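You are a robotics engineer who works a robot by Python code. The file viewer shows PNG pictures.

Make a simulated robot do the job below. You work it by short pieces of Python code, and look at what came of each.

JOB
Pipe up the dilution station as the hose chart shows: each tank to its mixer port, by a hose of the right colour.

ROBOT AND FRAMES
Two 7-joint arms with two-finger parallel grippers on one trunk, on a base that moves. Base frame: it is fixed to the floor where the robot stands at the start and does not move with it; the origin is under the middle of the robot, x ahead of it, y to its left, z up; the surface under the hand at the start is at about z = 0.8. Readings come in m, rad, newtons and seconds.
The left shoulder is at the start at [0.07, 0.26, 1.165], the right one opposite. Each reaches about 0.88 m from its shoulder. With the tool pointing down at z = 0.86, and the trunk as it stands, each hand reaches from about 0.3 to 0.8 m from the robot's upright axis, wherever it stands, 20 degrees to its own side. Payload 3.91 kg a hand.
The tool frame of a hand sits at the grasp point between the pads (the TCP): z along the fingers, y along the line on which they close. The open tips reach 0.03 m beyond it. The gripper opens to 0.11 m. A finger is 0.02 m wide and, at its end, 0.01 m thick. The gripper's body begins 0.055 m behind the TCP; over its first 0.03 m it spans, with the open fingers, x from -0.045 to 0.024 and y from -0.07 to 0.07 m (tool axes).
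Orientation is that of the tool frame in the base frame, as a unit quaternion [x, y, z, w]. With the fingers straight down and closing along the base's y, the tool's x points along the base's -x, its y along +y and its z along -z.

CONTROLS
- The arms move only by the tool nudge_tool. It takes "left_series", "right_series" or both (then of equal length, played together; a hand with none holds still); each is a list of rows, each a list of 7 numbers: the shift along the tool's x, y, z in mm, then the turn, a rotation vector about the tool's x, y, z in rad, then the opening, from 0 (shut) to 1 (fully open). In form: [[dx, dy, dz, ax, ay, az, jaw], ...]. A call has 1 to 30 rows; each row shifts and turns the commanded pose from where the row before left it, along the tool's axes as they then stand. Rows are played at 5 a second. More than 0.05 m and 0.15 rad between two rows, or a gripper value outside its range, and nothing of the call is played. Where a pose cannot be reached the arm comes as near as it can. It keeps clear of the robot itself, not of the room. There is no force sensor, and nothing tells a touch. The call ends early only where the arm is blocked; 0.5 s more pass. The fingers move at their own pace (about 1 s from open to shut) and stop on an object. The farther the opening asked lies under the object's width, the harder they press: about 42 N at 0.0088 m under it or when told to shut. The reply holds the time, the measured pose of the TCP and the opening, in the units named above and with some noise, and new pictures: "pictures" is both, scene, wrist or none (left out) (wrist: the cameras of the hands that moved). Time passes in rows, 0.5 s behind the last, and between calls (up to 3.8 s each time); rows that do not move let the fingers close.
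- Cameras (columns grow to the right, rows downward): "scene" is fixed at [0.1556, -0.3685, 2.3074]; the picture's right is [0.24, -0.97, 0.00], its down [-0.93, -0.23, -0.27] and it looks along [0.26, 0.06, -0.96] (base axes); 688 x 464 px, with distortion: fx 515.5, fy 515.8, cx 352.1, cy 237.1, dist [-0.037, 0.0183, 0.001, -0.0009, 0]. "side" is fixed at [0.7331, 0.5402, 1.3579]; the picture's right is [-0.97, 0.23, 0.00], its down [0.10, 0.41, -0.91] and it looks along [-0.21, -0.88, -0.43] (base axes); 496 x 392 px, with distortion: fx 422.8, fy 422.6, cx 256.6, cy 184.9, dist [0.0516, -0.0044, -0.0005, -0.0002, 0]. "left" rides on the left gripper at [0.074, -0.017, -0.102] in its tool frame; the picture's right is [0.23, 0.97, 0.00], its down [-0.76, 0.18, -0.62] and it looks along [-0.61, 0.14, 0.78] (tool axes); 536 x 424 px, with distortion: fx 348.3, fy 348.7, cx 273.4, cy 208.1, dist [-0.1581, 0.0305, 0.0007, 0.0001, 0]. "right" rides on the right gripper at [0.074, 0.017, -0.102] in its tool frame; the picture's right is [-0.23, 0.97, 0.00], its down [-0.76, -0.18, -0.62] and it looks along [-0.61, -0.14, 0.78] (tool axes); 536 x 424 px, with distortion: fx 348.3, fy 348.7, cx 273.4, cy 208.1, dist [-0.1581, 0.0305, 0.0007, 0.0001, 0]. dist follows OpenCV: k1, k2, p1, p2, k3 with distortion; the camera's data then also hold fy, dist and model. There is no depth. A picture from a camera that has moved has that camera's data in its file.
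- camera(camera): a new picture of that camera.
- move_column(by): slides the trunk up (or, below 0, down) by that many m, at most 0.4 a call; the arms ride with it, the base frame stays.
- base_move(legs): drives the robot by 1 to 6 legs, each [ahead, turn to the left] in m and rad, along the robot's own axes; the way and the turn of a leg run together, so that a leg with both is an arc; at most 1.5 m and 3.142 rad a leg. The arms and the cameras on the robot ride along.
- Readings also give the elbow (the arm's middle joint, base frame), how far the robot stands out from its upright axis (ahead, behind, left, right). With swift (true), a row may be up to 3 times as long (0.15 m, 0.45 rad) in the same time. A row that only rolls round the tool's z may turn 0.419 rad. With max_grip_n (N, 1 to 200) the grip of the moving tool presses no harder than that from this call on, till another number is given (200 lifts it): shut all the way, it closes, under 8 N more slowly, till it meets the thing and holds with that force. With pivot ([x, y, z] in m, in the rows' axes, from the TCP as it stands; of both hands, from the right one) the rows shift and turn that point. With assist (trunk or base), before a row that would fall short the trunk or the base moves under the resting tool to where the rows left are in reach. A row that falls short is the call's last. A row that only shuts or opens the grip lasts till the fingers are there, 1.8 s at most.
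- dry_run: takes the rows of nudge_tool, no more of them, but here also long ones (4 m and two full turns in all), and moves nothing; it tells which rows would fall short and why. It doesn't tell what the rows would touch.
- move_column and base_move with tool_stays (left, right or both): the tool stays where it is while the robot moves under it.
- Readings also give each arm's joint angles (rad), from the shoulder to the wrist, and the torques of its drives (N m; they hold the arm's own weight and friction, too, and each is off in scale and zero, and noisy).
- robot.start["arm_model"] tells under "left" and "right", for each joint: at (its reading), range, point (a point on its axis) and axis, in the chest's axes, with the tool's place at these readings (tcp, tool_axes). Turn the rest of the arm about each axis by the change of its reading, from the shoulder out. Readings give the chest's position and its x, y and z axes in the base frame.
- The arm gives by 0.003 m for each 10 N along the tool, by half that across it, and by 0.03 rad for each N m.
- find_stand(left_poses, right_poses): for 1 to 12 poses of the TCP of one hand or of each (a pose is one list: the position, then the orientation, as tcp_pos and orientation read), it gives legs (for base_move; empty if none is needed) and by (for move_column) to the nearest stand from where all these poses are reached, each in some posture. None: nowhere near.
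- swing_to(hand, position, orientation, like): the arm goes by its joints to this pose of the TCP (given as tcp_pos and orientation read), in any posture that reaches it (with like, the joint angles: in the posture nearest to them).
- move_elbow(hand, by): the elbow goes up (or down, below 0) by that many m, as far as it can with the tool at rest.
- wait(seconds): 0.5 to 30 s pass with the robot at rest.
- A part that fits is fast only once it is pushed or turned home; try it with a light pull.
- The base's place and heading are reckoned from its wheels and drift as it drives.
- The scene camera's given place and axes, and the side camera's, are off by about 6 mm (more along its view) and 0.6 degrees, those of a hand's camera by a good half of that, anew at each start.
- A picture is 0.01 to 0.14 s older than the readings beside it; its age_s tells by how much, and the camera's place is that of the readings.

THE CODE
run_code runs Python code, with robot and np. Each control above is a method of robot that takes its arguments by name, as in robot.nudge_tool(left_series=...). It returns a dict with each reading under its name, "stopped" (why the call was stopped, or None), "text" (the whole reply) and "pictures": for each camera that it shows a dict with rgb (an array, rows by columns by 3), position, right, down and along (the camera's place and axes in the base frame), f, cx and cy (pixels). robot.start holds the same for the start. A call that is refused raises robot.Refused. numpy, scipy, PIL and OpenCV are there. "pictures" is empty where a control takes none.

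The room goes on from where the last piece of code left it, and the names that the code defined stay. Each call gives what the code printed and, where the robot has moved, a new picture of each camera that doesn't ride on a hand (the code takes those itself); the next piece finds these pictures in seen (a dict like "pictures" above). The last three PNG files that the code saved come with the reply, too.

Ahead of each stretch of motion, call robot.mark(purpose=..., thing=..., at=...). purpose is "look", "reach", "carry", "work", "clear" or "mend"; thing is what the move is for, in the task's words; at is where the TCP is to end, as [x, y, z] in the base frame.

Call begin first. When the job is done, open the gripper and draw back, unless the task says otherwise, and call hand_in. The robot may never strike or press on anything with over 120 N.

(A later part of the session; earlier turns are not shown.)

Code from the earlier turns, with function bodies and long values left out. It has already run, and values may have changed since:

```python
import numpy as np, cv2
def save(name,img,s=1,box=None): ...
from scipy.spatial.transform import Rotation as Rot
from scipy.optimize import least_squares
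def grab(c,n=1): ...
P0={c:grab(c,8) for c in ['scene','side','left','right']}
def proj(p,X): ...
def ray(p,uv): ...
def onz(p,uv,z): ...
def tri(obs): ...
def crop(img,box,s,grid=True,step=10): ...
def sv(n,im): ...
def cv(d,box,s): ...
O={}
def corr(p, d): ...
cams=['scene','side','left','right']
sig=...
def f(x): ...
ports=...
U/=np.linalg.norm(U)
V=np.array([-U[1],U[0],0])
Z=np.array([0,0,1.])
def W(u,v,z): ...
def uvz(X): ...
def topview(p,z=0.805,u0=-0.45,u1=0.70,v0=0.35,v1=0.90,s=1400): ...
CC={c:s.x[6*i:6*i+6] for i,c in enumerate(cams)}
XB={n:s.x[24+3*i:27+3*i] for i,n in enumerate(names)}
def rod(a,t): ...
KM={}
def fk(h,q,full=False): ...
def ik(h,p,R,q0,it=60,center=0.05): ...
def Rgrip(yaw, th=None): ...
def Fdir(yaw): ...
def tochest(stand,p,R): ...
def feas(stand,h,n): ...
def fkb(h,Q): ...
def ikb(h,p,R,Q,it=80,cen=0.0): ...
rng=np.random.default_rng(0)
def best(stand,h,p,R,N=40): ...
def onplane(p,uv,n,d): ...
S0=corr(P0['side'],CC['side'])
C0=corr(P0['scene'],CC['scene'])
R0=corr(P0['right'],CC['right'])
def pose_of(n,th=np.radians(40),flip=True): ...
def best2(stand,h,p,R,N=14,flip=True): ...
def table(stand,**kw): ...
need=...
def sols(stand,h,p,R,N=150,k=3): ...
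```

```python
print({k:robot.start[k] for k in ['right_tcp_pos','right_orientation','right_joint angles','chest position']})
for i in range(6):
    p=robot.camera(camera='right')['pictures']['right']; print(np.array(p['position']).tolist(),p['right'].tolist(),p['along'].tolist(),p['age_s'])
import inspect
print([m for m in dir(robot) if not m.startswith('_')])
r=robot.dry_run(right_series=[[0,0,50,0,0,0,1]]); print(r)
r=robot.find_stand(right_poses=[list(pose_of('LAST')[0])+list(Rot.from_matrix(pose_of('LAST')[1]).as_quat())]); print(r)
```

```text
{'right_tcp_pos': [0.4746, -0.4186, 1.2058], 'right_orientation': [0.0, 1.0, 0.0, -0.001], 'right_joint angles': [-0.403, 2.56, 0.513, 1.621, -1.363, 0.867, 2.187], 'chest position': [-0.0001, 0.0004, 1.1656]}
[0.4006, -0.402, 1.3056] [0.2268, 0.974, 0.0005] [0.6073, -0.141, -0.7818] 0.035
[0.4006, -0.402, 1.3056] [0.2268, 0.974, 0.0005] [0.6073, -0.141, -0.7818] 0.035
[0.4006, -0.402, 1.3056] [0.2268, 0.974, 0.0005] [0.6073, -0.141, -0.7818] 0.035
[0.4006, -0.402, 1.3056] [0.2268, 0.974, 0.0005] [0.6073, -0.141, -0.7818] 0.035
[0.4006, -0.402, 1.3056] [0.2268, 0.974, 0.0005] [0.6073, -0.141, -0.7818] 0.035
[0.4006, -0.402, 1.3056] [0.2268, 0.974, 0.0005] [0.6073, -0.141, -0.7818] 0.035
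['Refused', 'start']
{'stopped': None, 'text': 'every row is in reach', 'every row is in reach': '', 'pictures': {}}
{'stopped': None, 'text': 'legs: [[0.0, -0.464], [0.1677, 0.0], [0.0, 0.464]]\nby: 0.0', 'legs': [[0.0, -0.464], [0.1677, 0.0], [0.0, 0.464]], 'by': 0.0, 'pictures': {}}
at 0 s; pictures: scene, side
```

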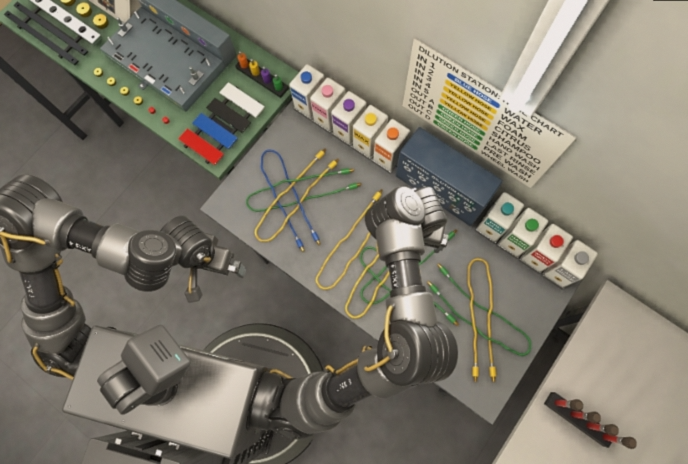

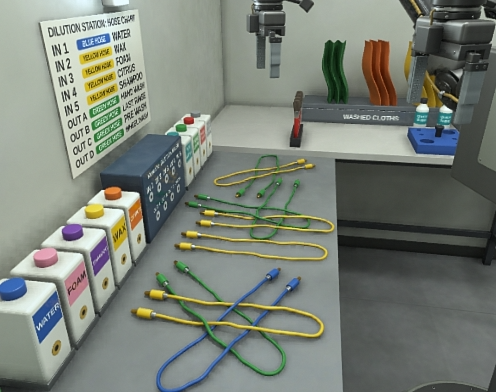

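```python
LOG=[]
ST={}
def upd(r):
    global LAST
    LAST=r; LOG.append({k:v for k,v in r.items() if k not in('pictures','text')})
    for h in ['left','right']:
        if h+'_tcp_pos' in r:
            ST[h]=dict(p=np.array(r[h+'_tcp_pos']),R=Rot.from_quat(r[h+'_orientation']).as_matrix(),q=np.array(r[h+'_joint angles']),o=r[h+'_opening'])
    if r.get('stopped'): print('STOPPED',r['stopped'])
    return r
upd(robot.start)
robot.mark(purpose='reach',thing='green hose plug (stand at the dilution station)',at=list(map(float,pose_of('G4a')[0])))
r=upd(robot.base_move(legs=[[0,-0.3875],[0.21,0]])); print(r['text'])
r=upd(robot.move_column(by=0.15)); print(r['text'])
P1={c:grab(c,4) for c in cams}
for c in ['left','right']: print(c,(P1[c]['position']-ST[c]['p'])@ST[c]['R'],np.array([P1[c]['right'],P1[c]['down'],P1[c]['along']])@ST[c]['R'])
sv('a.png',crop(P1['right']['rgb'],(0,0,536,300),3))
sv('b.png',crop(P1['left']['rgb'],(0,0,536,300),3))
```

```text
clock: 3.5
left_tcp_pos: [0.4776, -0.2081, 1.2128]
left_orientation: [0.191, 0.982, -0.001, 0.0]
left_opening: 0.1098
left_joint angles: [2.529, 0.045, -1.548, 1.906, -1.203, 0.909, -2.658]
left_joint torques: [11.16, 5.63, 4.68, -5.26, -0.02, -0.05, 0.11]
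left_elbow: [0.5502, 0.0417, 1.477]
right_tcp_pos: [0.471, -0.6427, 1.2068]
right_orientation: [0.192, 0.981, -0.001, 0.0]
right_opening: 0.11
right_joint angles: [-0.403, 2.56, 0.513, 1.62, -1.363, 0.869, 2.187]
right_joint torques: [13.19, 8.14, 6.32, -5.01, 0.0, -0.11, 0.05]
right_elbow: [0.225, -0.5824, 1.452]
trunk travel left (down, up): [-0.675, 0.265]
robot x, y, heading: [0.1879, -0.0749, -0.388]
stands out: [0.527, 0.284, 0.324, 0.537]
chest position: [0.1886, -0.0768, 1.1655]
chest axes: [[0.9268, -0.3756, 0.0008], [0.3756, 0.9268, 0.0], [-0.0007, 0.0003, 1.0]]
clock: 5.9
left_tcp_pos: [0.4791, -0.2096, 1.3618]
left_orientation: [0.191, 0.982, -0.001, 0.0]
left_opening: 0.1098
left_joint angles: [2.531, 0.045, -1.552, 1.906, -1.201, 0.909, -2.658]
left_joint torques: [11.7, 5.78, 4.38, -5.84, -0.1, 0.11, 0.02]
left_elbow: [0.5505, 0.0435, 1.6266]
right_tcp_pos: [0.4741, -0.6444, 1.3553]
right_orientation: [0.192, 0.981, 0.0, 0.0]
right_opening: 0.11
right_joint angles: [-0.403, 2.56, 0.511, 1.621, -1.361, 0.869, 2.187]
right_joint torques: [14.21, 8.73, 6.01, -6.0, -0.18, -0.01, -0.01]
right_elbow: [0.2231, -0.5825, 1.6052]
trunk travel left (down, up): [-0.825, 0.115]
robot x, y, heading: [0.1879, -0.0749, -0.388]
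stands out: [0.529, 0.284, 0.323, 0.538]
chest position: [0.1897, -0.0781, 1.3156]
chest axes: [[0.9268, -0.3756, -0.0005], [0.3756, 0.9268, 0.0004], [0.0003, -0.0006, 1.0]]
left [ 0.0739 -0.0181 -0.1016] [[ 0.2279  0.9737 -0.0032]
 [-0.763   0.1766 -0.6218]
 [-0.6049  0.1441  0.7832]]
right [ 0.0737  0.0169 -0.0985] [[-0.2253  0.9743 -0.0028]
 [-0.7615 -0.1779 -0.6232]
 [-0.6077 -0.1383  0.782 ]]
at 6 s; pictures: scene, side, a.png, b.png
```

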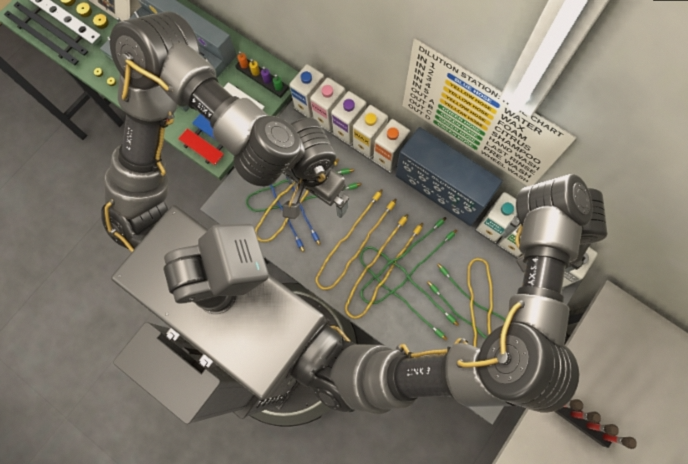

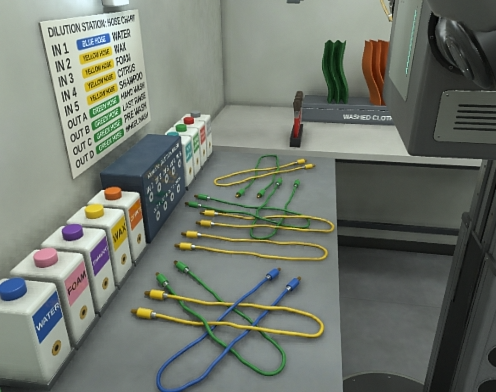

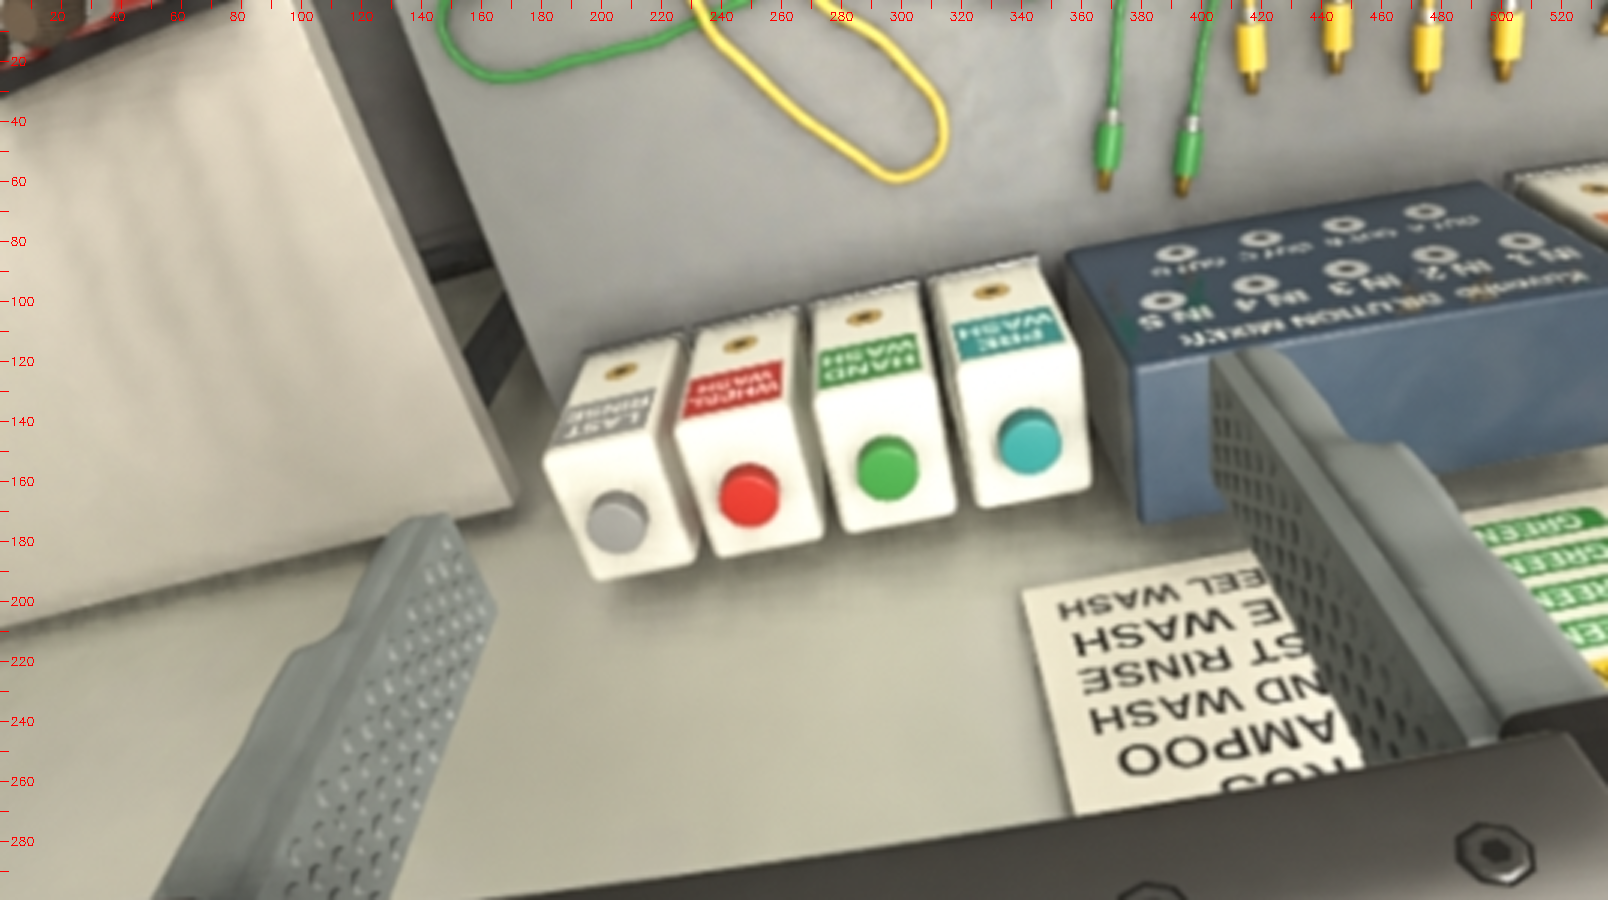

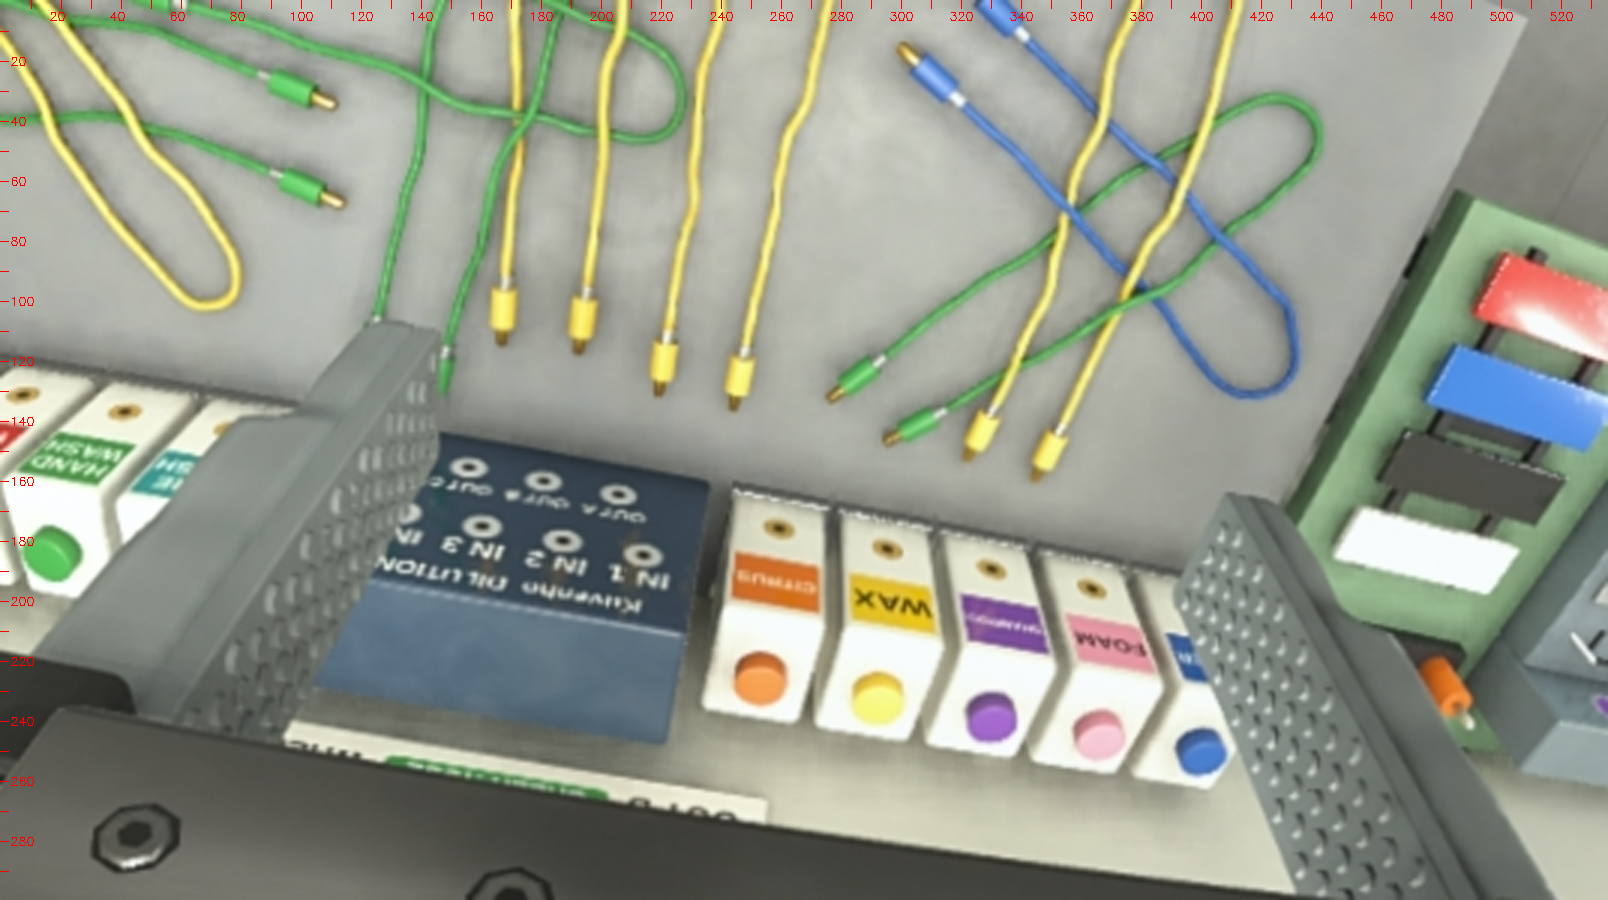

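```python
def CR(p): return np.array([p['right'],p['down'],p['along']])
for PP in [P0,P1]:
    print(CR(PP['left'])@(PP['right']['position']-PP['left']['position']),Rot.from_matrix(CR(PP['left'])@CR(PP['right']).T).as_rotvec())
for c in ['left','right']:
    D=CR(P1[c]).T@CR(P0[c]); print(c,Rot.from_matrix(D).as_rotvec(),P1[c]['position']-D@P0[c]['position'])
print(P1['scene']['position'],P1['side']['position'],P1['scene']['right'])
sv('a.png',crop(P1['scene']['rgb'],(300,150,520,360),7))
sv('b.png',topview(corr(P1['scene'],CC['scene'])))
```

```text
[-0.3987  0.0505  0.0486] [-0.0011 -0.2857  0.3592]
[-0.3964  0.0493  0.0508] [-0.0028 -0.2848  0.3606]
left [ 0.001   0.0013 -0.3845] [ 0.1894 -0.0787  0.1516]
right [ 0.0022 -0.0006 -0.385 ] [ 0.1932 -0.0754  0.149 ]
[ 0.1556 -0.3685  2.3074] [0.7331 0.5402 1.3579] [ 0.2397 -0.9708 -0.    ]
at 6 s; pictures: a.png, b.png
```

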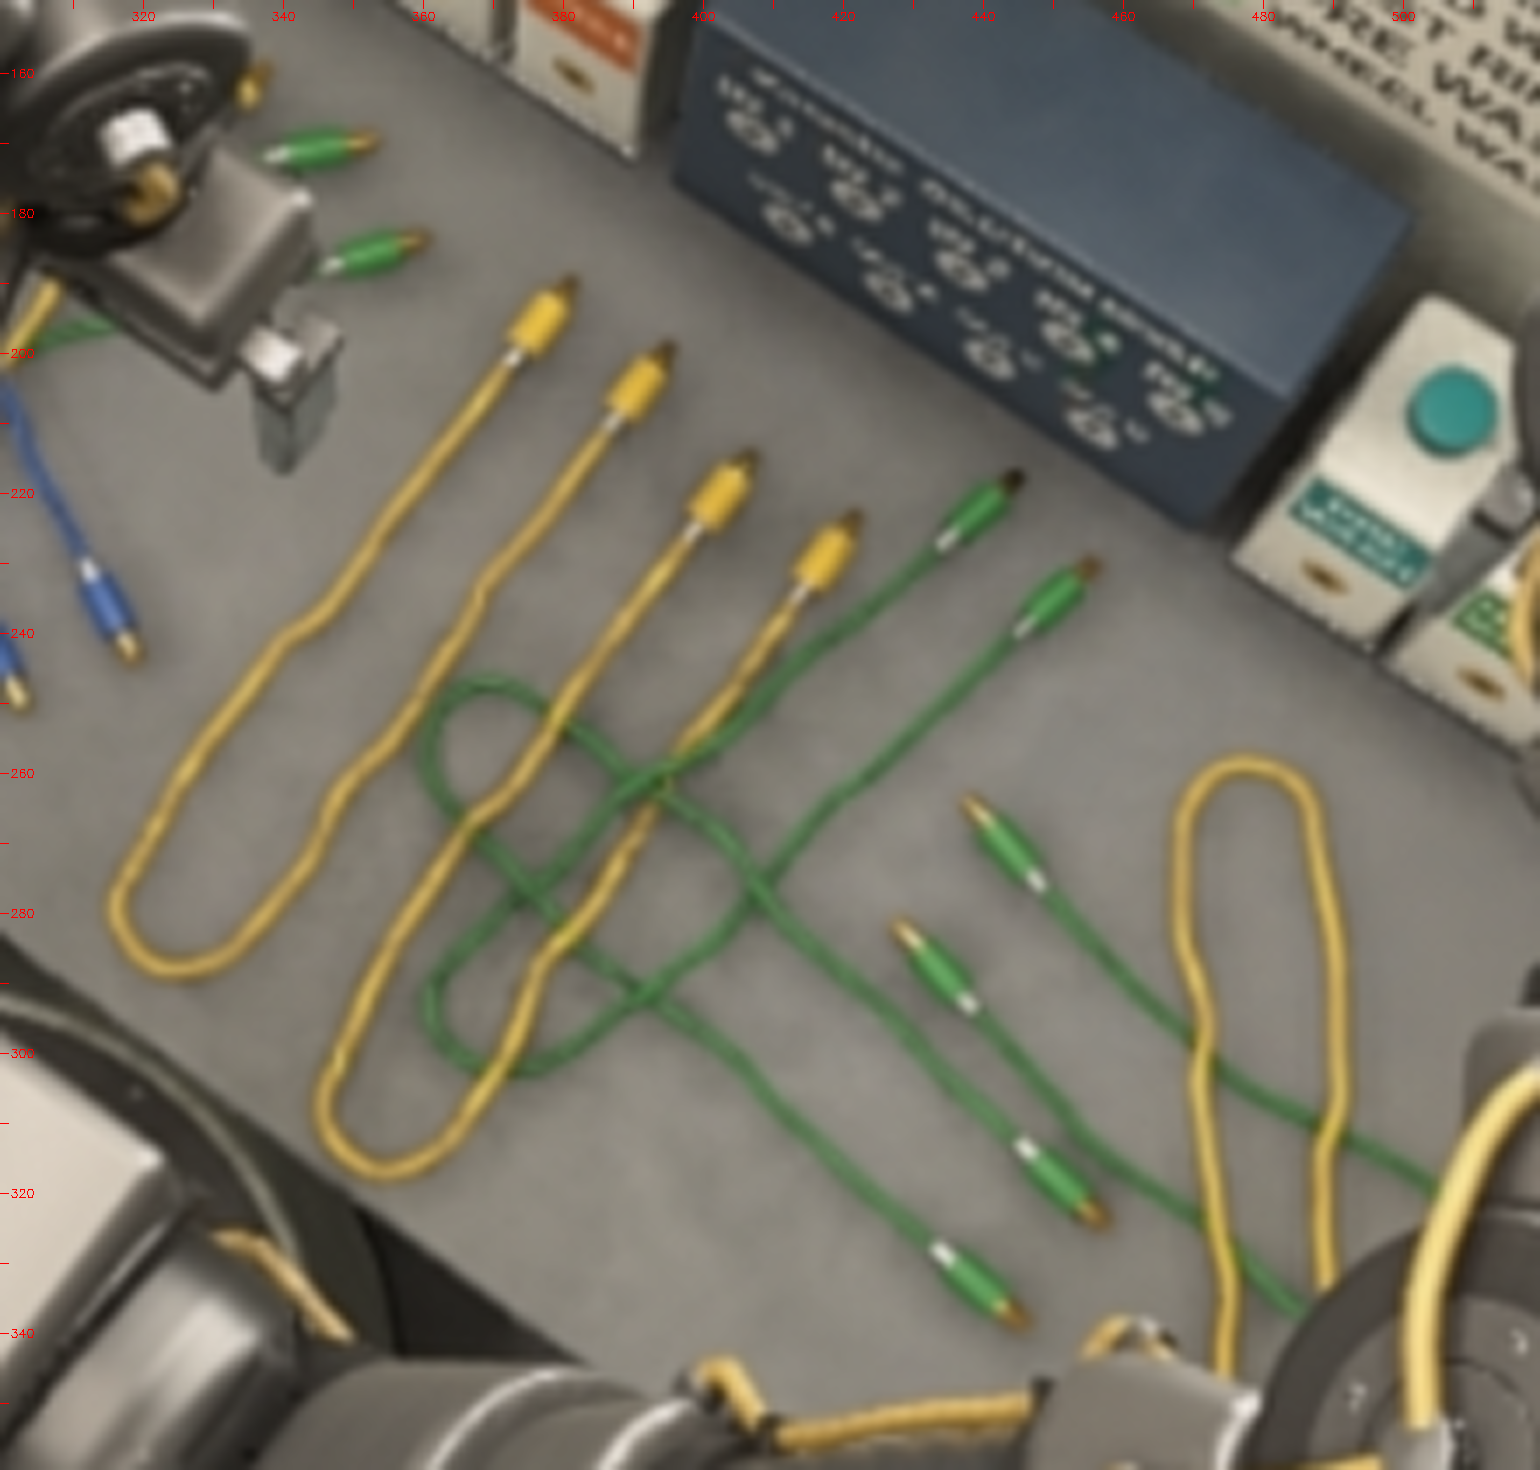

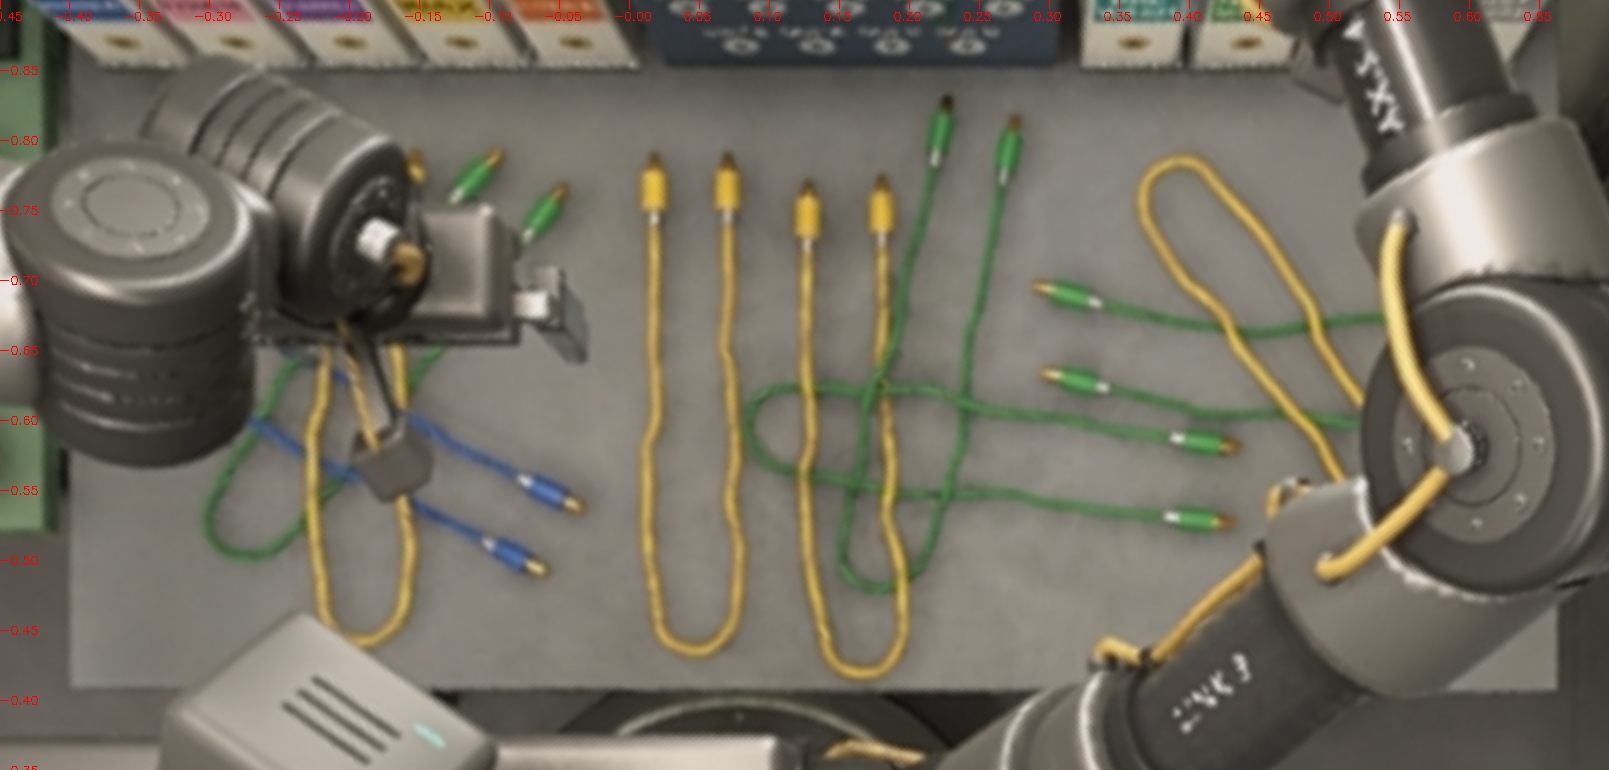

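```python
FL=np.diag([-1.,-1,1])
def Rg(yawdeg,thdeg=40): return Rgrip(np.radians(yawdeg),np.radians(thdeg))@FL
def Fd(yawdeg): return Fdir(np.radians(yawdeg))
def stand_now():
    c=np.array(LAST['chest position']); ax=np.array(LAST['chest axes'])[0]
    return (c@U,c@V,np.arctan2(-ax@U,ax@V),c[2])
def fromchest(stand,p):
    u,v,hd,zc=stand; F=Fdir(hd); L=np.cross(Z,F); C=np.array([F,L,Z]); return p@C+W(u,v,zc)
st=stand_now(); print(st)
def quat(R): return list(map(float,Rot.from_matrix(R).as_quat()))
R=Rg(78); pg=XB['G4a']+0.023*Z-0.017*Fd(78); pp=pg+0.10*Z
for o in sols(st,'right',pp,R,k=4): print(np.round(o[0],2),o[1],o[2])
pc,Rc=tochest(st,pp,R)
Q,e,m,pts=ikb('right',pc,Rc,np.array([[1.0,1.2,-1.3,1.8,-0.7,0,-2.0]]),cen=0.1); qt=Q[0]; print(qt,e,m)
q0=ST['right']['q']
for s_ in np.linspace(0,1,11):
    p,Rr,pts,axs=fk('right',q0+(qt-q0)*s_,True)
    print('%.1f'%s_,'tcp',uvz(fromchest(st,p)),'wrist',uvz(fromchest(st,pts[5])),'elbow',uvz(fromchest(st,pts[3])))
```

```text
(np.float64(0.0006245853957421084), np.float64(0.2051470445633654), np.float64(0.002472168280332243), np.float64(1.3156))
[ 1.2   1.12 -1.69  1.72 -0.65  0.29 -2.35] 0.647437755140428 [ 0.2478 -0.5873 -0.0729]
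[ 1.63  0.19  2.45  1.62  1.37  0.02 -1.56] 0.0914360225350086 [ 0.4387 -0.3501 -0.0016]
[ 1.0763  1.1201 -1.5007  1.7088 -0.7502  0.264  -2.3929] [0.] [0.6091]
0.0 tcp [0.4178 0.6806 1.3563] wrist [0.4181 0.6805 1.5463] elbow [0.4552 0.4282 1.6037]
0.1 tcp [0.5009 0.6552 1.3482] wrist [0.5094 0.6382 1.5372] elbow [0.5042 0.3777 1.5883]
0.2 tcp [0.5668 0.6253 1.3175] wrist [0.5858 0.5944 1.504 ] elbow [0.5472 0.3333 1.5577]
0.3 tcp [0.6102 0.5994 1.267 ] wrist [0.6422 0.5578 1.4496] elbow [0.583  0.2991 1.5145]
0.4 tcp [0.6281 0.5843 1.2031] wrist [0.6754 0.5349 1.3803] elbow [0.6106 0.2786 1.4625]
0.5 tcp [0.6201 0.583  1.134 ] wrist [0.6839 0.5291 1.3047] elbow [0.6291 0.2737 1.4063]
0.6 tcp [0.5882 0.5949 1.0684] wrist [0.6687 0.5402 1.2316] elbow [0.6383 0.2847 1.3512]
0.7 tcp [0.5367 0.6164 1.013 ] wrist [0.6326 0.5646 1.1686] elbow [0.6382 0.3107 1.3019]
0.8 tcp [0.4717 0.6419 0.9714] wrist [0.5802 0.5967 1.1207] elbow [0.6292 0.3489 1.2627]
0.9 tcp [0.4007 0.6662 0.9441] wrist [0.5174 0.6304 1.0896] elbow [0.6119 0.3958 1.2369]
1.0 tcp [0.3311 0.6857 0.9288] wrist [0.4507 0.6604 1.0743] elbow [0.5871 0.4471 1.2262]
at 6 s; pictures: none, as the robot has not moved
```

```python
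def mark(purpose,thing,at): robot.mark(purpose=purpose,thing=thing,at=[float(round(x,4)) for x in at])
mark('reach','green hose plug (for PRE WASH tank)',pg)
r=upd(robot.swing_to(hand='right',position=list(map(float,pp)),orientation=quat(R),like=list(map(float,qt)))); print(r['text'])
def perr(h,p,R): return 'dp(uvz mm) %s drot(tool) %s'%(np.round(uvz(ST[h]['p']-p)*1000,1),np.round(Rot.from_matrix(R.T@ST[h]['R']).as_rotvec(),4))
print(perr('right',pp,R))
PICS=[]
def shot(c,n=3,tag=''):
    p=grab(c,n); p['tag']=tag; p['idx']=len(PICS)
    if c in ST: p['tcp']=ST[c]['p'].copy(); p['Rt']=ST[c]['R'].copy(); p['open']=ST[c]['o']
    PICS.append(p); return p
p=shot('right',4,'pre G4a')
sv('a.png',crop(p['rgb'],(0,0,536,424),3))
```

```text
clock: 11.3
left_tcp_pos: [0.4776, -0.2081, 1.362]
left_orientation: [0.191, 0.982, -0.001, 0.0]
left_opening: 0.1098
left_joint angles: [2.534, 0.045, -1.552, 1.901, -1.203, 0.915, -2.663]
left_joint torques: [11.26, 5.51, 4.57, -5.37, 0.0, 0.04, 0.09]
left_elbow: [0.5468, 0.043, 1.623]
right_tcp_pos: [0.509, -0.5662, 0.9287]
right_orientation: [0.831, 0.438, 0.302, -0.161]
right_opening: 0.11
right_joint angles: [1.047, 1.121, -1.445, 1.712, -0.782, 0.257, -2.396]
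right_joint torques: [13.13, 6.95, 9.53, 0.94, 0.87, 0.32, 0.02]
right_elbow: [0.1904, -0.7126, 1.2184]
trunk travel left (down, up): [-0.825, 0.115]
robot x, y, heading: [0.1879, -0.0749, -0.388]
stands out: [0.55, 0.284, 0.323, 0.659]
chest position: [0.1917, -0.0776, 1.3133]
chest axes: [[0.9268, -0.3756, -0.0001], [0.3756, 0.9268, 0.0003], [0.0, -0.0003, 1.0]]
dp(uvz mm) [ 0.7 -0.5 -0.1] drot(tool) [0.0007 0.0006 0.0039]
at 11 s; pictures: scene, side, a.png
```

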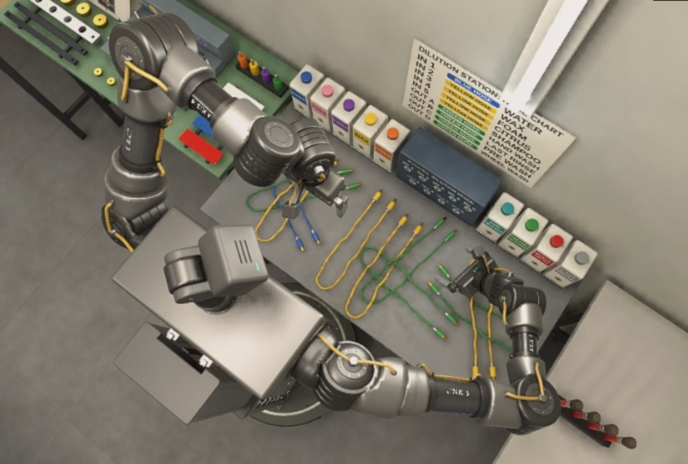

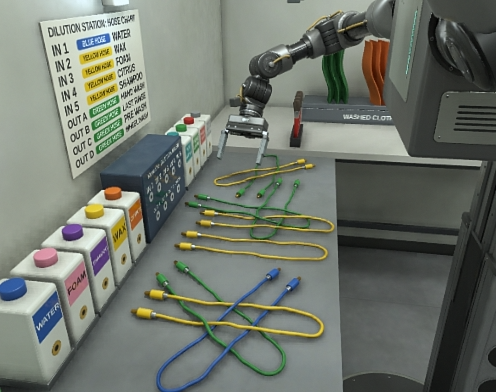

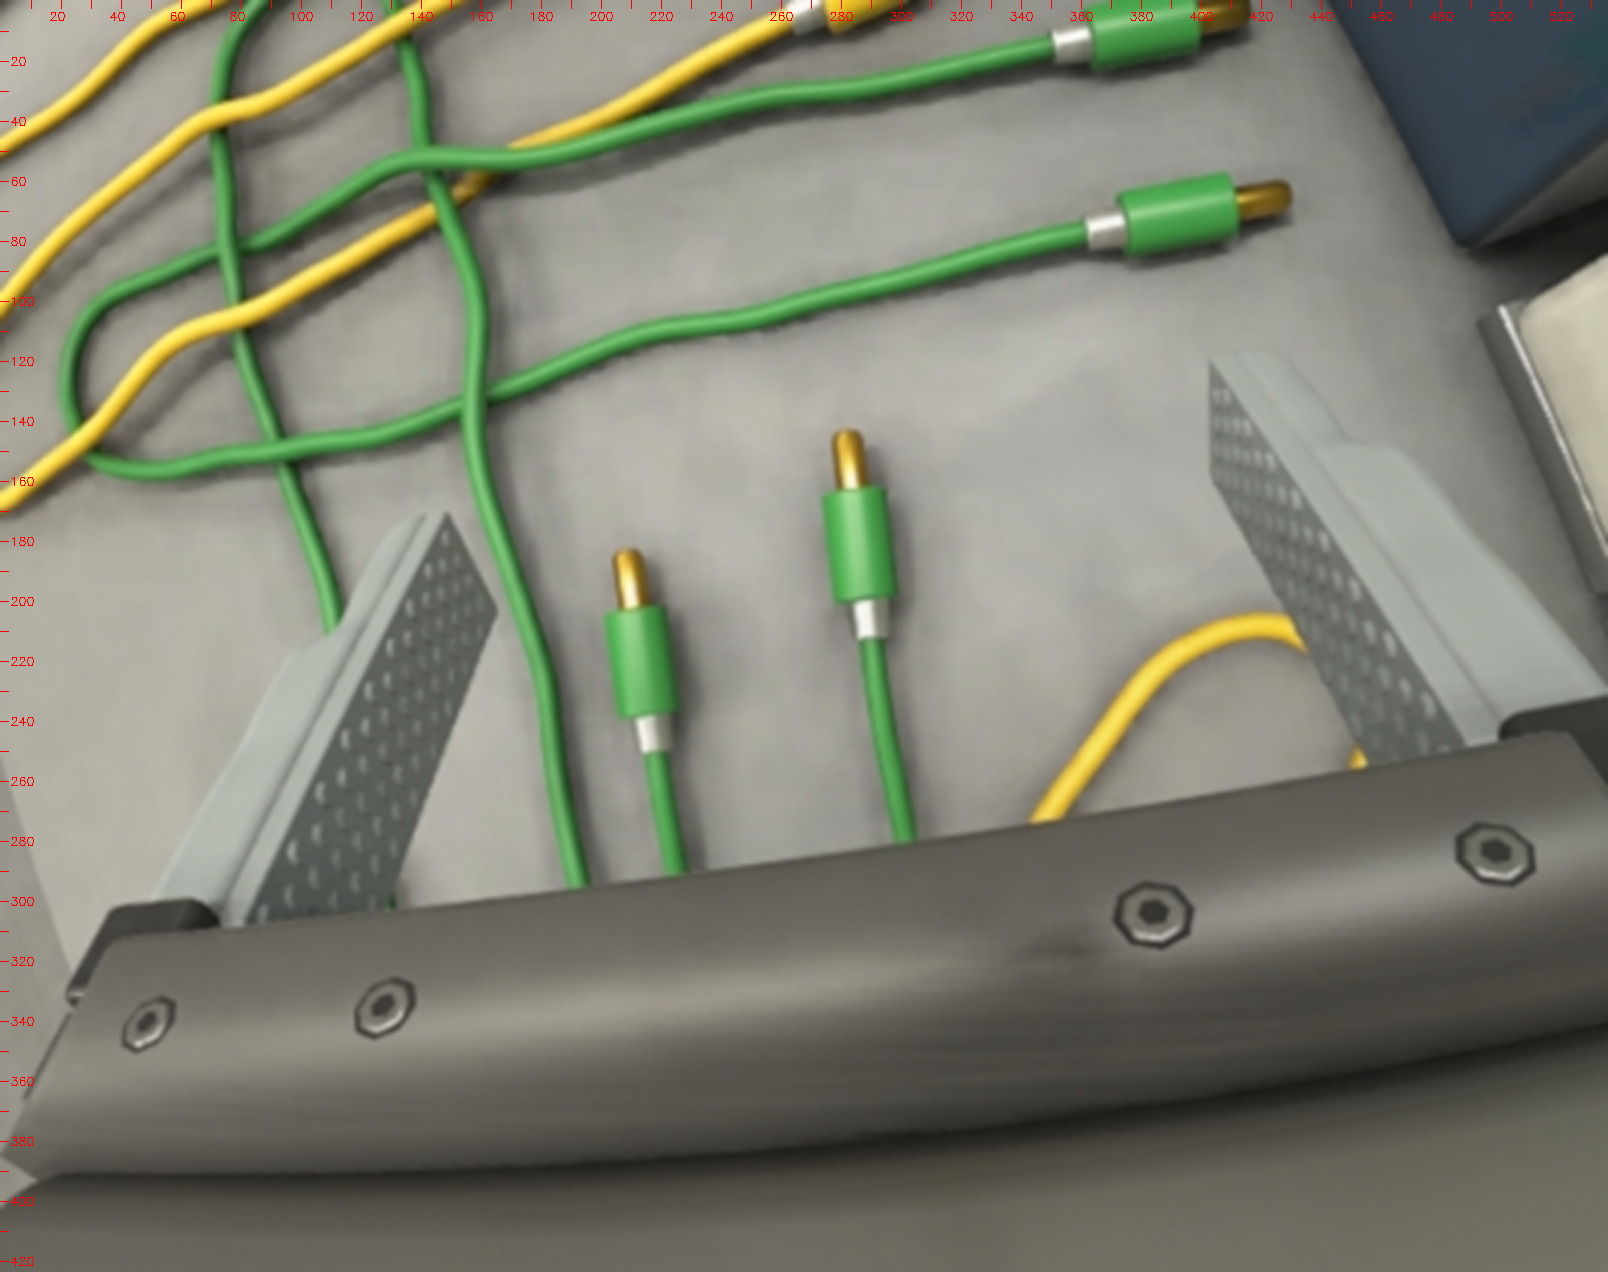

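```python
print((p['position']-p['tcp'])@p['Rt'], CR(p)@p['Rt'])
for PP,lg in [(P0,LOG[0]),(P1,LOG[2])]:
    for c in ['left','right']:
        PP[c]['tcp']=np.array(lg[c+'_tcp_pos']); PP[c]['Rt']=Rot.from_quat(lg[c+'_orientation']).as_matrix()
def nomR(sg):
    a=np.array([-0.607,-sg*0.1412,0.782]); a/=np.linalg.norm(a); r=np.cross(a,[0,0,-1.]) ; r/=np.linalg.norm(r)
    if r[1]<0:r=-r
    return np.array([r,np.cross(a,r),a])
MN={'right':(np.array([0.074,0.017,-0.102]),nomR(1)),'left':(np.array([0.074,-0.017,-0.102]),nomR(-1))}
print(MN)
for q in [P0['left'],P1['left'],P0['right'],P1['right'],p]:
    print(q['name'],(q['position']-q['tcp'])@q['Rt'],Rot.from_matrix((CR(q)@q['Rt'])@MN[q['name']][1].T).as_rotvec())
def mkcam(p,pos,Rm):
    q=dict(p); q['position']=pos; q['right'],q['down'],q['along']=Rm; return q
def handcam(p,T,mount):
    # T=(pos,R) of the tool; mount=6 corrections (tool-axes shift, cam-axes rotvec)
    m,Rm=MN[p['name']]
    return mkcam(p,T[0]+T[1]@(m+mount[:3]),Rot.from_rotvec(mount[3:]).as_matrix().T@Rm@T[1].T)
def Tmeas(p):
    m,Rm=MN[p['name']]; R2=CR(p).T@Rm
    R=p['Rt']@Rot.from_rotvec(0.5*Rot.from_matrix(p['Rt'].T@R2).as_rotvec()).as_matrix()
    return 0.5*(p['tcp']+p['position']-R@m),R
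O['scene'].update(cv(dict(Y2a=(540,318),Y2b=(638,386),Y3a=(722,496),Y3b=(826,559),G2a=(979,511),G2b=(1055,599),G4a=(1005,844),G4b=(938,967),G3a=(1060,1183),G3b=(977,1284),OUTB=(888,291)),(300,150),7))
VIEWS=[dict(p=P0['scene'],o=O['scene'],st=0),dict(p=P0['side'],o=O['side'],st=0),dict(p=P0['left'],o=O['left'],st=0),dict(p=P0['right'],o=O['right'],st=0),
 dict(p=P1['right'],st=1,o=cv(dict(LAST=(621,371),WHEEL=(740,344),HAND=(863,317),PRE=(991,291),OUTD=(1176,253),OUTC=(1260,238),OUTB=(1343,225),OUTA=(1425,211),IN5=(1163,301),IN4=(1255,284),IN3=(1347,269),IN2=(1435,255),IN1=(1521,241),G2b=(1109,147),G2a=(1188,155),Y3b=(1251,46),Y2b=(1427,47)),(0,0),3)),
 dict(p=P1['left'],st=1,o=cv(dict(WHEEL=(23,394),HAND=(124,411),OUTC=(469,467),OUTB=(543,481),OUTA=(619,494),IN3=(482,526),IN2=(562,541),IN1=(643,555),CITRUS=(779,528),WAX=(887,549),SHAMPOO=(991,568),FOAM=(1091,588),G4b=(291,89),G4a=(301,187),Y3b=(503,309),Y3a=(583,318),Y2b=(664,361),Y2a=(739,377),G1b=(858,377),G1a=(916,426),Y1b=(982,433),Y1a=(1050,453),B1=(934,78)),(0,0),3)),
 dict(p=PICS[0],st=1,o=cv(dict(G4a=(860,544),G4b=(641,662),G2b=(1178,214)),(0,0),3))]
FING={'right':(np.array([[.01,.055,.03],[-.01,.055,.03],[.01,-.055,.03],[-.01,-.055,.03]]),np.array([(1210,359),(1211,482),(446,514),(497,610)])/3-0.5),
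      'left':(np.array([[.01,-.055,.03],[-.01,-.055,.03],[.01,.055,.03],[-.01,.055,.03]]),np.array([(439,332),(438,455),(1226,494),(1176,592)])/3-0.5)}
TANKL=ports[:5];TANKR=ports[-4:];INS=ports[5:10];OUTS=ports[10:14]
plugn=[n for n in XB if n not in ports]
# world model: psi (station heading), vface, tank z, IN z, OUT z, u of the 18 ports, plug u,v, plug z per colour
def axes(psi): return np.cos(psi)*U+np.sin(psi)*V, np.cos(psi)*V-np.sin(psi)*U
def model(w):
    Uu,Vv=axes(w[0]); X={}
    for i,n in enumerate(ports):
        z=w[3] if n in TANKL+TANKR else (w[4] if n in INS else w[5])
        X[n]=w[6+i]*Uu+(w[1]+(w[2] if n in TANKL+TANKR else 0))*Vv+z*Z
    k=24
    for i,n in enumerate(plugn): X[n]=W(w[k+1+2*i],w[k+2+2*i],w[k]+{'G':0.00725,'Y':0.0085,'B':0.008}[n[0]])
    return X
w0=np.r_[0,0.8513,0,0.848,0.9085,0.843,[XB[n]@U for n in ports],0.8,np.concatenate([uvz(XB[n])[:2] for n in plugn])]
NW=len(w0)
def viewcam(v,x,k):
    p=v['p']; c=p['name']; i=cams.index(c); d=x[NW+6*i:NW+6*i+6]
    if c in('scene','side'): q=corr(p,d)
    else:
        T=Tmeas(p); e=x[NW+27+6*k:NW+33+6*k]
        q=handcam(p,(T[0]+e[:3],T[1]@Rot.from_rotvec(e[3:]).as_matrix()),d)
    if v['st']==0:
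        b=x[NW+24:NW+27]; Rz=rod(Z,b[2]); q=mkcam(q,Rz@q['position']+np.r_[b[:2],0],CR(q)@Rz.T)
    return q
def fBA(x,parts=False):
    X=model(x[:NW]); r=[];info=[]
    for i,c in enumerate(cams): r.append(x[NW+6*i:NW+6*i+6]/sig[c])
    r.append(x[NW+24:NW+27]/np.array([.006,.006,.008]))
    for k,v in enumerate(VIEWS):
        q=viewcam(v,x,k); ks=list(v['o'])
        e=proj(q,[X[n] for n in ks])-np.array([v['o'][n] for n in ks]); info.append(e)
        r.append((e/v.get('s',0.35)).ravel()); r.append(x[NW+27+6*k:NW+33+6*k]/np.array([.0007]*3+[.0012]*3))
    for c in FING:
        i=cams.index(c); q=handcam(P0[c],(np.zeros(3),np.eye(3)),x[NW+6*i:NW+6*i+6]); e=proj(q,FING[c][0])-FING[c][1]; info.append(e); r.append(e.ravel()/FSIG)
    return info if parts else np.concatenate(r)
FSIG=1.5
xBA=np.r_[w0,np.zeros(27+6*len(VIEWS))]
def runBA(verbose=True):
    global xBA,XW,MC,SC
    xBA=np.r_[xBA,np.zeros(NW+27+6*len(VIEWS)-len(xBA))]
    s=least_squares(fBA,xBA,loss='soft_l1',x_scale=0.001,max_nfev=15); xBA=s.x; XW=model(xBA[:NW])
    MC={c:xBA[NW+6*i:NW+6*i+6] for i,c in enumerate(cams)}
    SC={c:viewcam(VIEWS[i],xBA,i) for i,c in enumerate(['scene','side'])}
    if verbose:
        sd=np.sqrt(np.diag(np.linalg.inv(s.jac.T@s.jac)))
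        print('world',xBA[:6],'table',xBA[24],'sd',sd[:6],sd[24]); print('u',xBA[6:24]); print(MC,'\nsd',sd[NW+12:NW+24]); print('base',xBA[NW+24:NW+27])
        inf=fBA(xBA,True); print('rms',[round(float(np.sqrt(np.mean(e**2))),2) for e in inf]); print(inf[-2].ravel(),inf[-1].ravel())
        print('pose corr',np.round(xBA[NW+27:].reshape(-1,6)[2:][-8:]*1000,1))
runBA()
print(uvz(XW['G4a']),uvz(XB['G4a']))
```

```text
[ 0.0738  0.0181 -0.1002] [[-0.2249  0.9744 -0.0008]
 [-0.761  -0.1762 -0.6244]
 [-0.6086 -0.1398  0.7811]]
{'right': (array([ 0.074,  0.017, -0.102]), array([[-0.2266,  0.974 , -0.    ],
       [-0.7617, -0.1772, -0.6232],
       [-0.607 , -0.1412,  0.782 ]])), 'left': (array([ 0.074, -0.017, -0.102]), array([[ 0.2266,  0.974 ,  0.    ],
       [-0.7617,  0.1772, -0.6232],
       [-0.607 ,  0.1412,  0.782 ]]))}
left [ 0.0756 -0.0168 -0.101 ] [ 0.0013  0.0018 -0.0016]
left [ 0.0739 -0.0181 -0.1016] [-0.0018 -0.0033 -0.0009]
right [ 0.0742  0.0166 -0.0997] [ 0.0023 -0.0006 -0.0008]
right [ 0.0737  0.0169 -0.0985] [-0.     -0.003  -0.0007]
right [ 0.0738  0.0181 -0.1002] [ 0.0015 -0.0017  0.0008]
world [ 0.0007  0.8518 -0.0003  0.848   0.9082  0.8427] table 0.7994589468527669 sd [0.003  0.0024 0.0003 0.0025 0.0023 0.0026] 0.002591728683768019
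u [-0.3428 -0.2651 -0.1866 -0.1083 -0.0298  0.0577  0.1104  0.1625  0.215   0.2673  0.0839  0.1367  0.189   0.2414  0.3563  0.4351  0.5135  0.5925]
{'scene': array([-0.0014,  0.0026,  0.0013, -0.0047, -0.0023, -0.0003]), 'side': array([ 0.0006,  0.0028, -0.0031, -0.0014,  0.0023,  0.0006]), 'left': array([-0.0015, -0.0015,  0.0029, -0.0021, -0.0017,  0.0031]), 'right': array([ 0.0022,  0.0004, -0.0002, -0.0012, -0.0008, -0.0032])} 
sd [0.001  0.001  0.0016 0.0027 0.0026 0.0024 0.0016 0.001  0.0017 0.0027 0.0026 0.0026]
base [-0.0008  0.0017  0.0013]
rms [0.29, 0.32, 0.14, 0.25, 0.23, 0.22, 1.89, 4.05, 2.8]
[-3.0539 -5.1981 -2.4879 -4.8841  2.8091 -5.8806  3.1519 -3.5194] [ 2.8249 -1.2445  2.1321  0.6148 -3.773  -2.2709 -5.3671  0.488 ]
pose corr [[ 0.1 -0.6  0.1  0.3 -0.1  0.4]
 [ 0.3 -0.6  0.7  1.4 -0.4 -1.6]
 [-0.4 -2.4  1.   1.1 -0.3  0.4]
 [ 1.6 -0.3 -0.1 -1.3 -1.3  2.1]
 [ 2.6 -2.6  0.2 -0.4 -0.  -0.3]]
[0.3133 0.6889 0.8067] [0.3145 0.6892 0.8058]
at 11 s; pictures: none, as the robot has not moved
```

```python
def fBA(x,parts=False):
    X=model(x[:NW]); r=[];info=[]
    for i,c in enumerate(cams): r.append(x[NW+6*i:NW+6*i+6]/sig[c])
    r.append(x[NW+24:NW+27]/np.array([.006,.006,.008]))
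    for k,v in enumerate(VIEWS):
        q=viewcam(v,x,k); ks=list(v['o'])
        e=proj(q,[X[n] for n in ks])-np.array([v['o'][n] for n in ks]); info.append(e)
        r.append((e/v.get('s',0.35)).ravel()); r.append(x[NW+27+6*k:NW+33+6*k]/np.array([.0008]*3+[.0015]*3))
    dz,dw=x[NW+27:NW+29]  # unused slots of view 0 hold finger length and width changes
    r[6]=r[6]*np.array([0.2,1,1,1,1,1])
    for c in FING:
        i=cams.index(c); q=handcam(P0[c],(np.zeros(3),np.eye(3)),x[NW+6*i:NW+6*i+6]); F_=FING[c][0].copy(); F_[:,2]+=dz; F_[:,0]+=np.sign(F_[:,0])*dw
        e=proj(q,F_)-FING[c][1]; info.append(e); r.append(e.ravel()/FSIG)
    return info if parts else np.concatenate(r)
FSIG=0.7
runBA(); print('finger',xBA[NW+27:NW+29]); print(fBA(xBA,True)[6])
q=viewcam(VIEWS[6],xBA,6)
print(uvz(onz(q,list(VIEWS[6]['o'].values()),0.8067)),[uvz(XW[n]) for n in VIEWS[6]['o']])
pS=shot('side',6); 
sv('a.png',crop(pS['rgb'],(200,80,340,200),9))
sv('b.png',np.hstack([crop(PICS[0]['rgb'],(390,100,470,180),8),crop(PICS[0]['rgb'],(110,150,190,230),8)]))
T=Tmeas(PICS[0]); print(proj(SC['side'],FING['right'][0]@T[1].T+T[0]))
```

```text
world [ 0.0018  0.8472 -0.0002  0.8488  0.909   0.8436] table 0.8004005735793401 sd [0.0023 0.0015 0.0003 0.002  0.002  0.0021] 0.001999085986870219
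u [-0.3415 -0.2642 -0.1859 -0.1083 -0.0302  0.057   0.1094  0.1612  0.2135  0.2654  0.0829  0.1354  0.1874  0.2396  0.3537  0.432   0.5097  0.5879]
{'scene': array([-0.0004, -0.0007,  0.0111, -0.0067, -0.0042,  0.0015]), 'side': array([ 0.0021,  0.005 , -0.0001, -0.0002,  0.0026,  0.0041]), 'left': array([-0.0037, -0.0018,  0.0029,  0.    ,  0.    ,  0.006 ]), 'right': array([ 0.0018,  0.0001,  0.0003,  0.0011,  0.0016, -0.0047])} 
sd [0.0004 0.0004 0.002  0.0022 0.002  0.0019 0.0005 0.0004 0.0019 0.0024 0.0021 0.0019]
base [-0.0028  0.001   0.0037]
rms [0.22, 0.31, 0.16, 0.17, 0.19, 0.17, 0.14, 0.57, 0.4]
[-0.2414  0.5497 -0.0603 -1.4045  0.3015 -0.0194 -0.1237  0.3829] [ 0.2522 -0.0227 -0.194   0.0598  0.2331 -0.3805 -0.6988  0.718 ]
pose corr [[-0.1 -0.2  0.3  0.6 -0.3  0.3]
 [ 0.1  0.1  0.1 -0.3 -0.9 -0.2]
 [-1.  -0.2 -0.1  0.3  0.7  0.6]
 [-0.1  0.5 -0.8 -1.1  0.6 -0.2]
 [ 1.3 -0.4  0.4 -0.2  0.2 -0.7]]
finger [-0.0036 -0.0007]
[[-0.0411  0.1769]
 [ 0.1181 -0.0008]
 [ 0.0403 -0.2613]]
[[0.3106 0.686  0.8067]
 [0.3166 0.6248 0.8067]
 [0.2661 0.7872 0.8067]] [array([0.3109, 0.686 , 0.8077]), array([0.3168, 0.6252, 0.8077]), array([0.2662, 0.787 , 0.8077])]
[[219.2863 157.2288]
 [221.7579 159.555 ]
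 [255.2219 162.2564]
 [257.2079 164.5718]]
at 11 s; pictures: a.png, b.png
```

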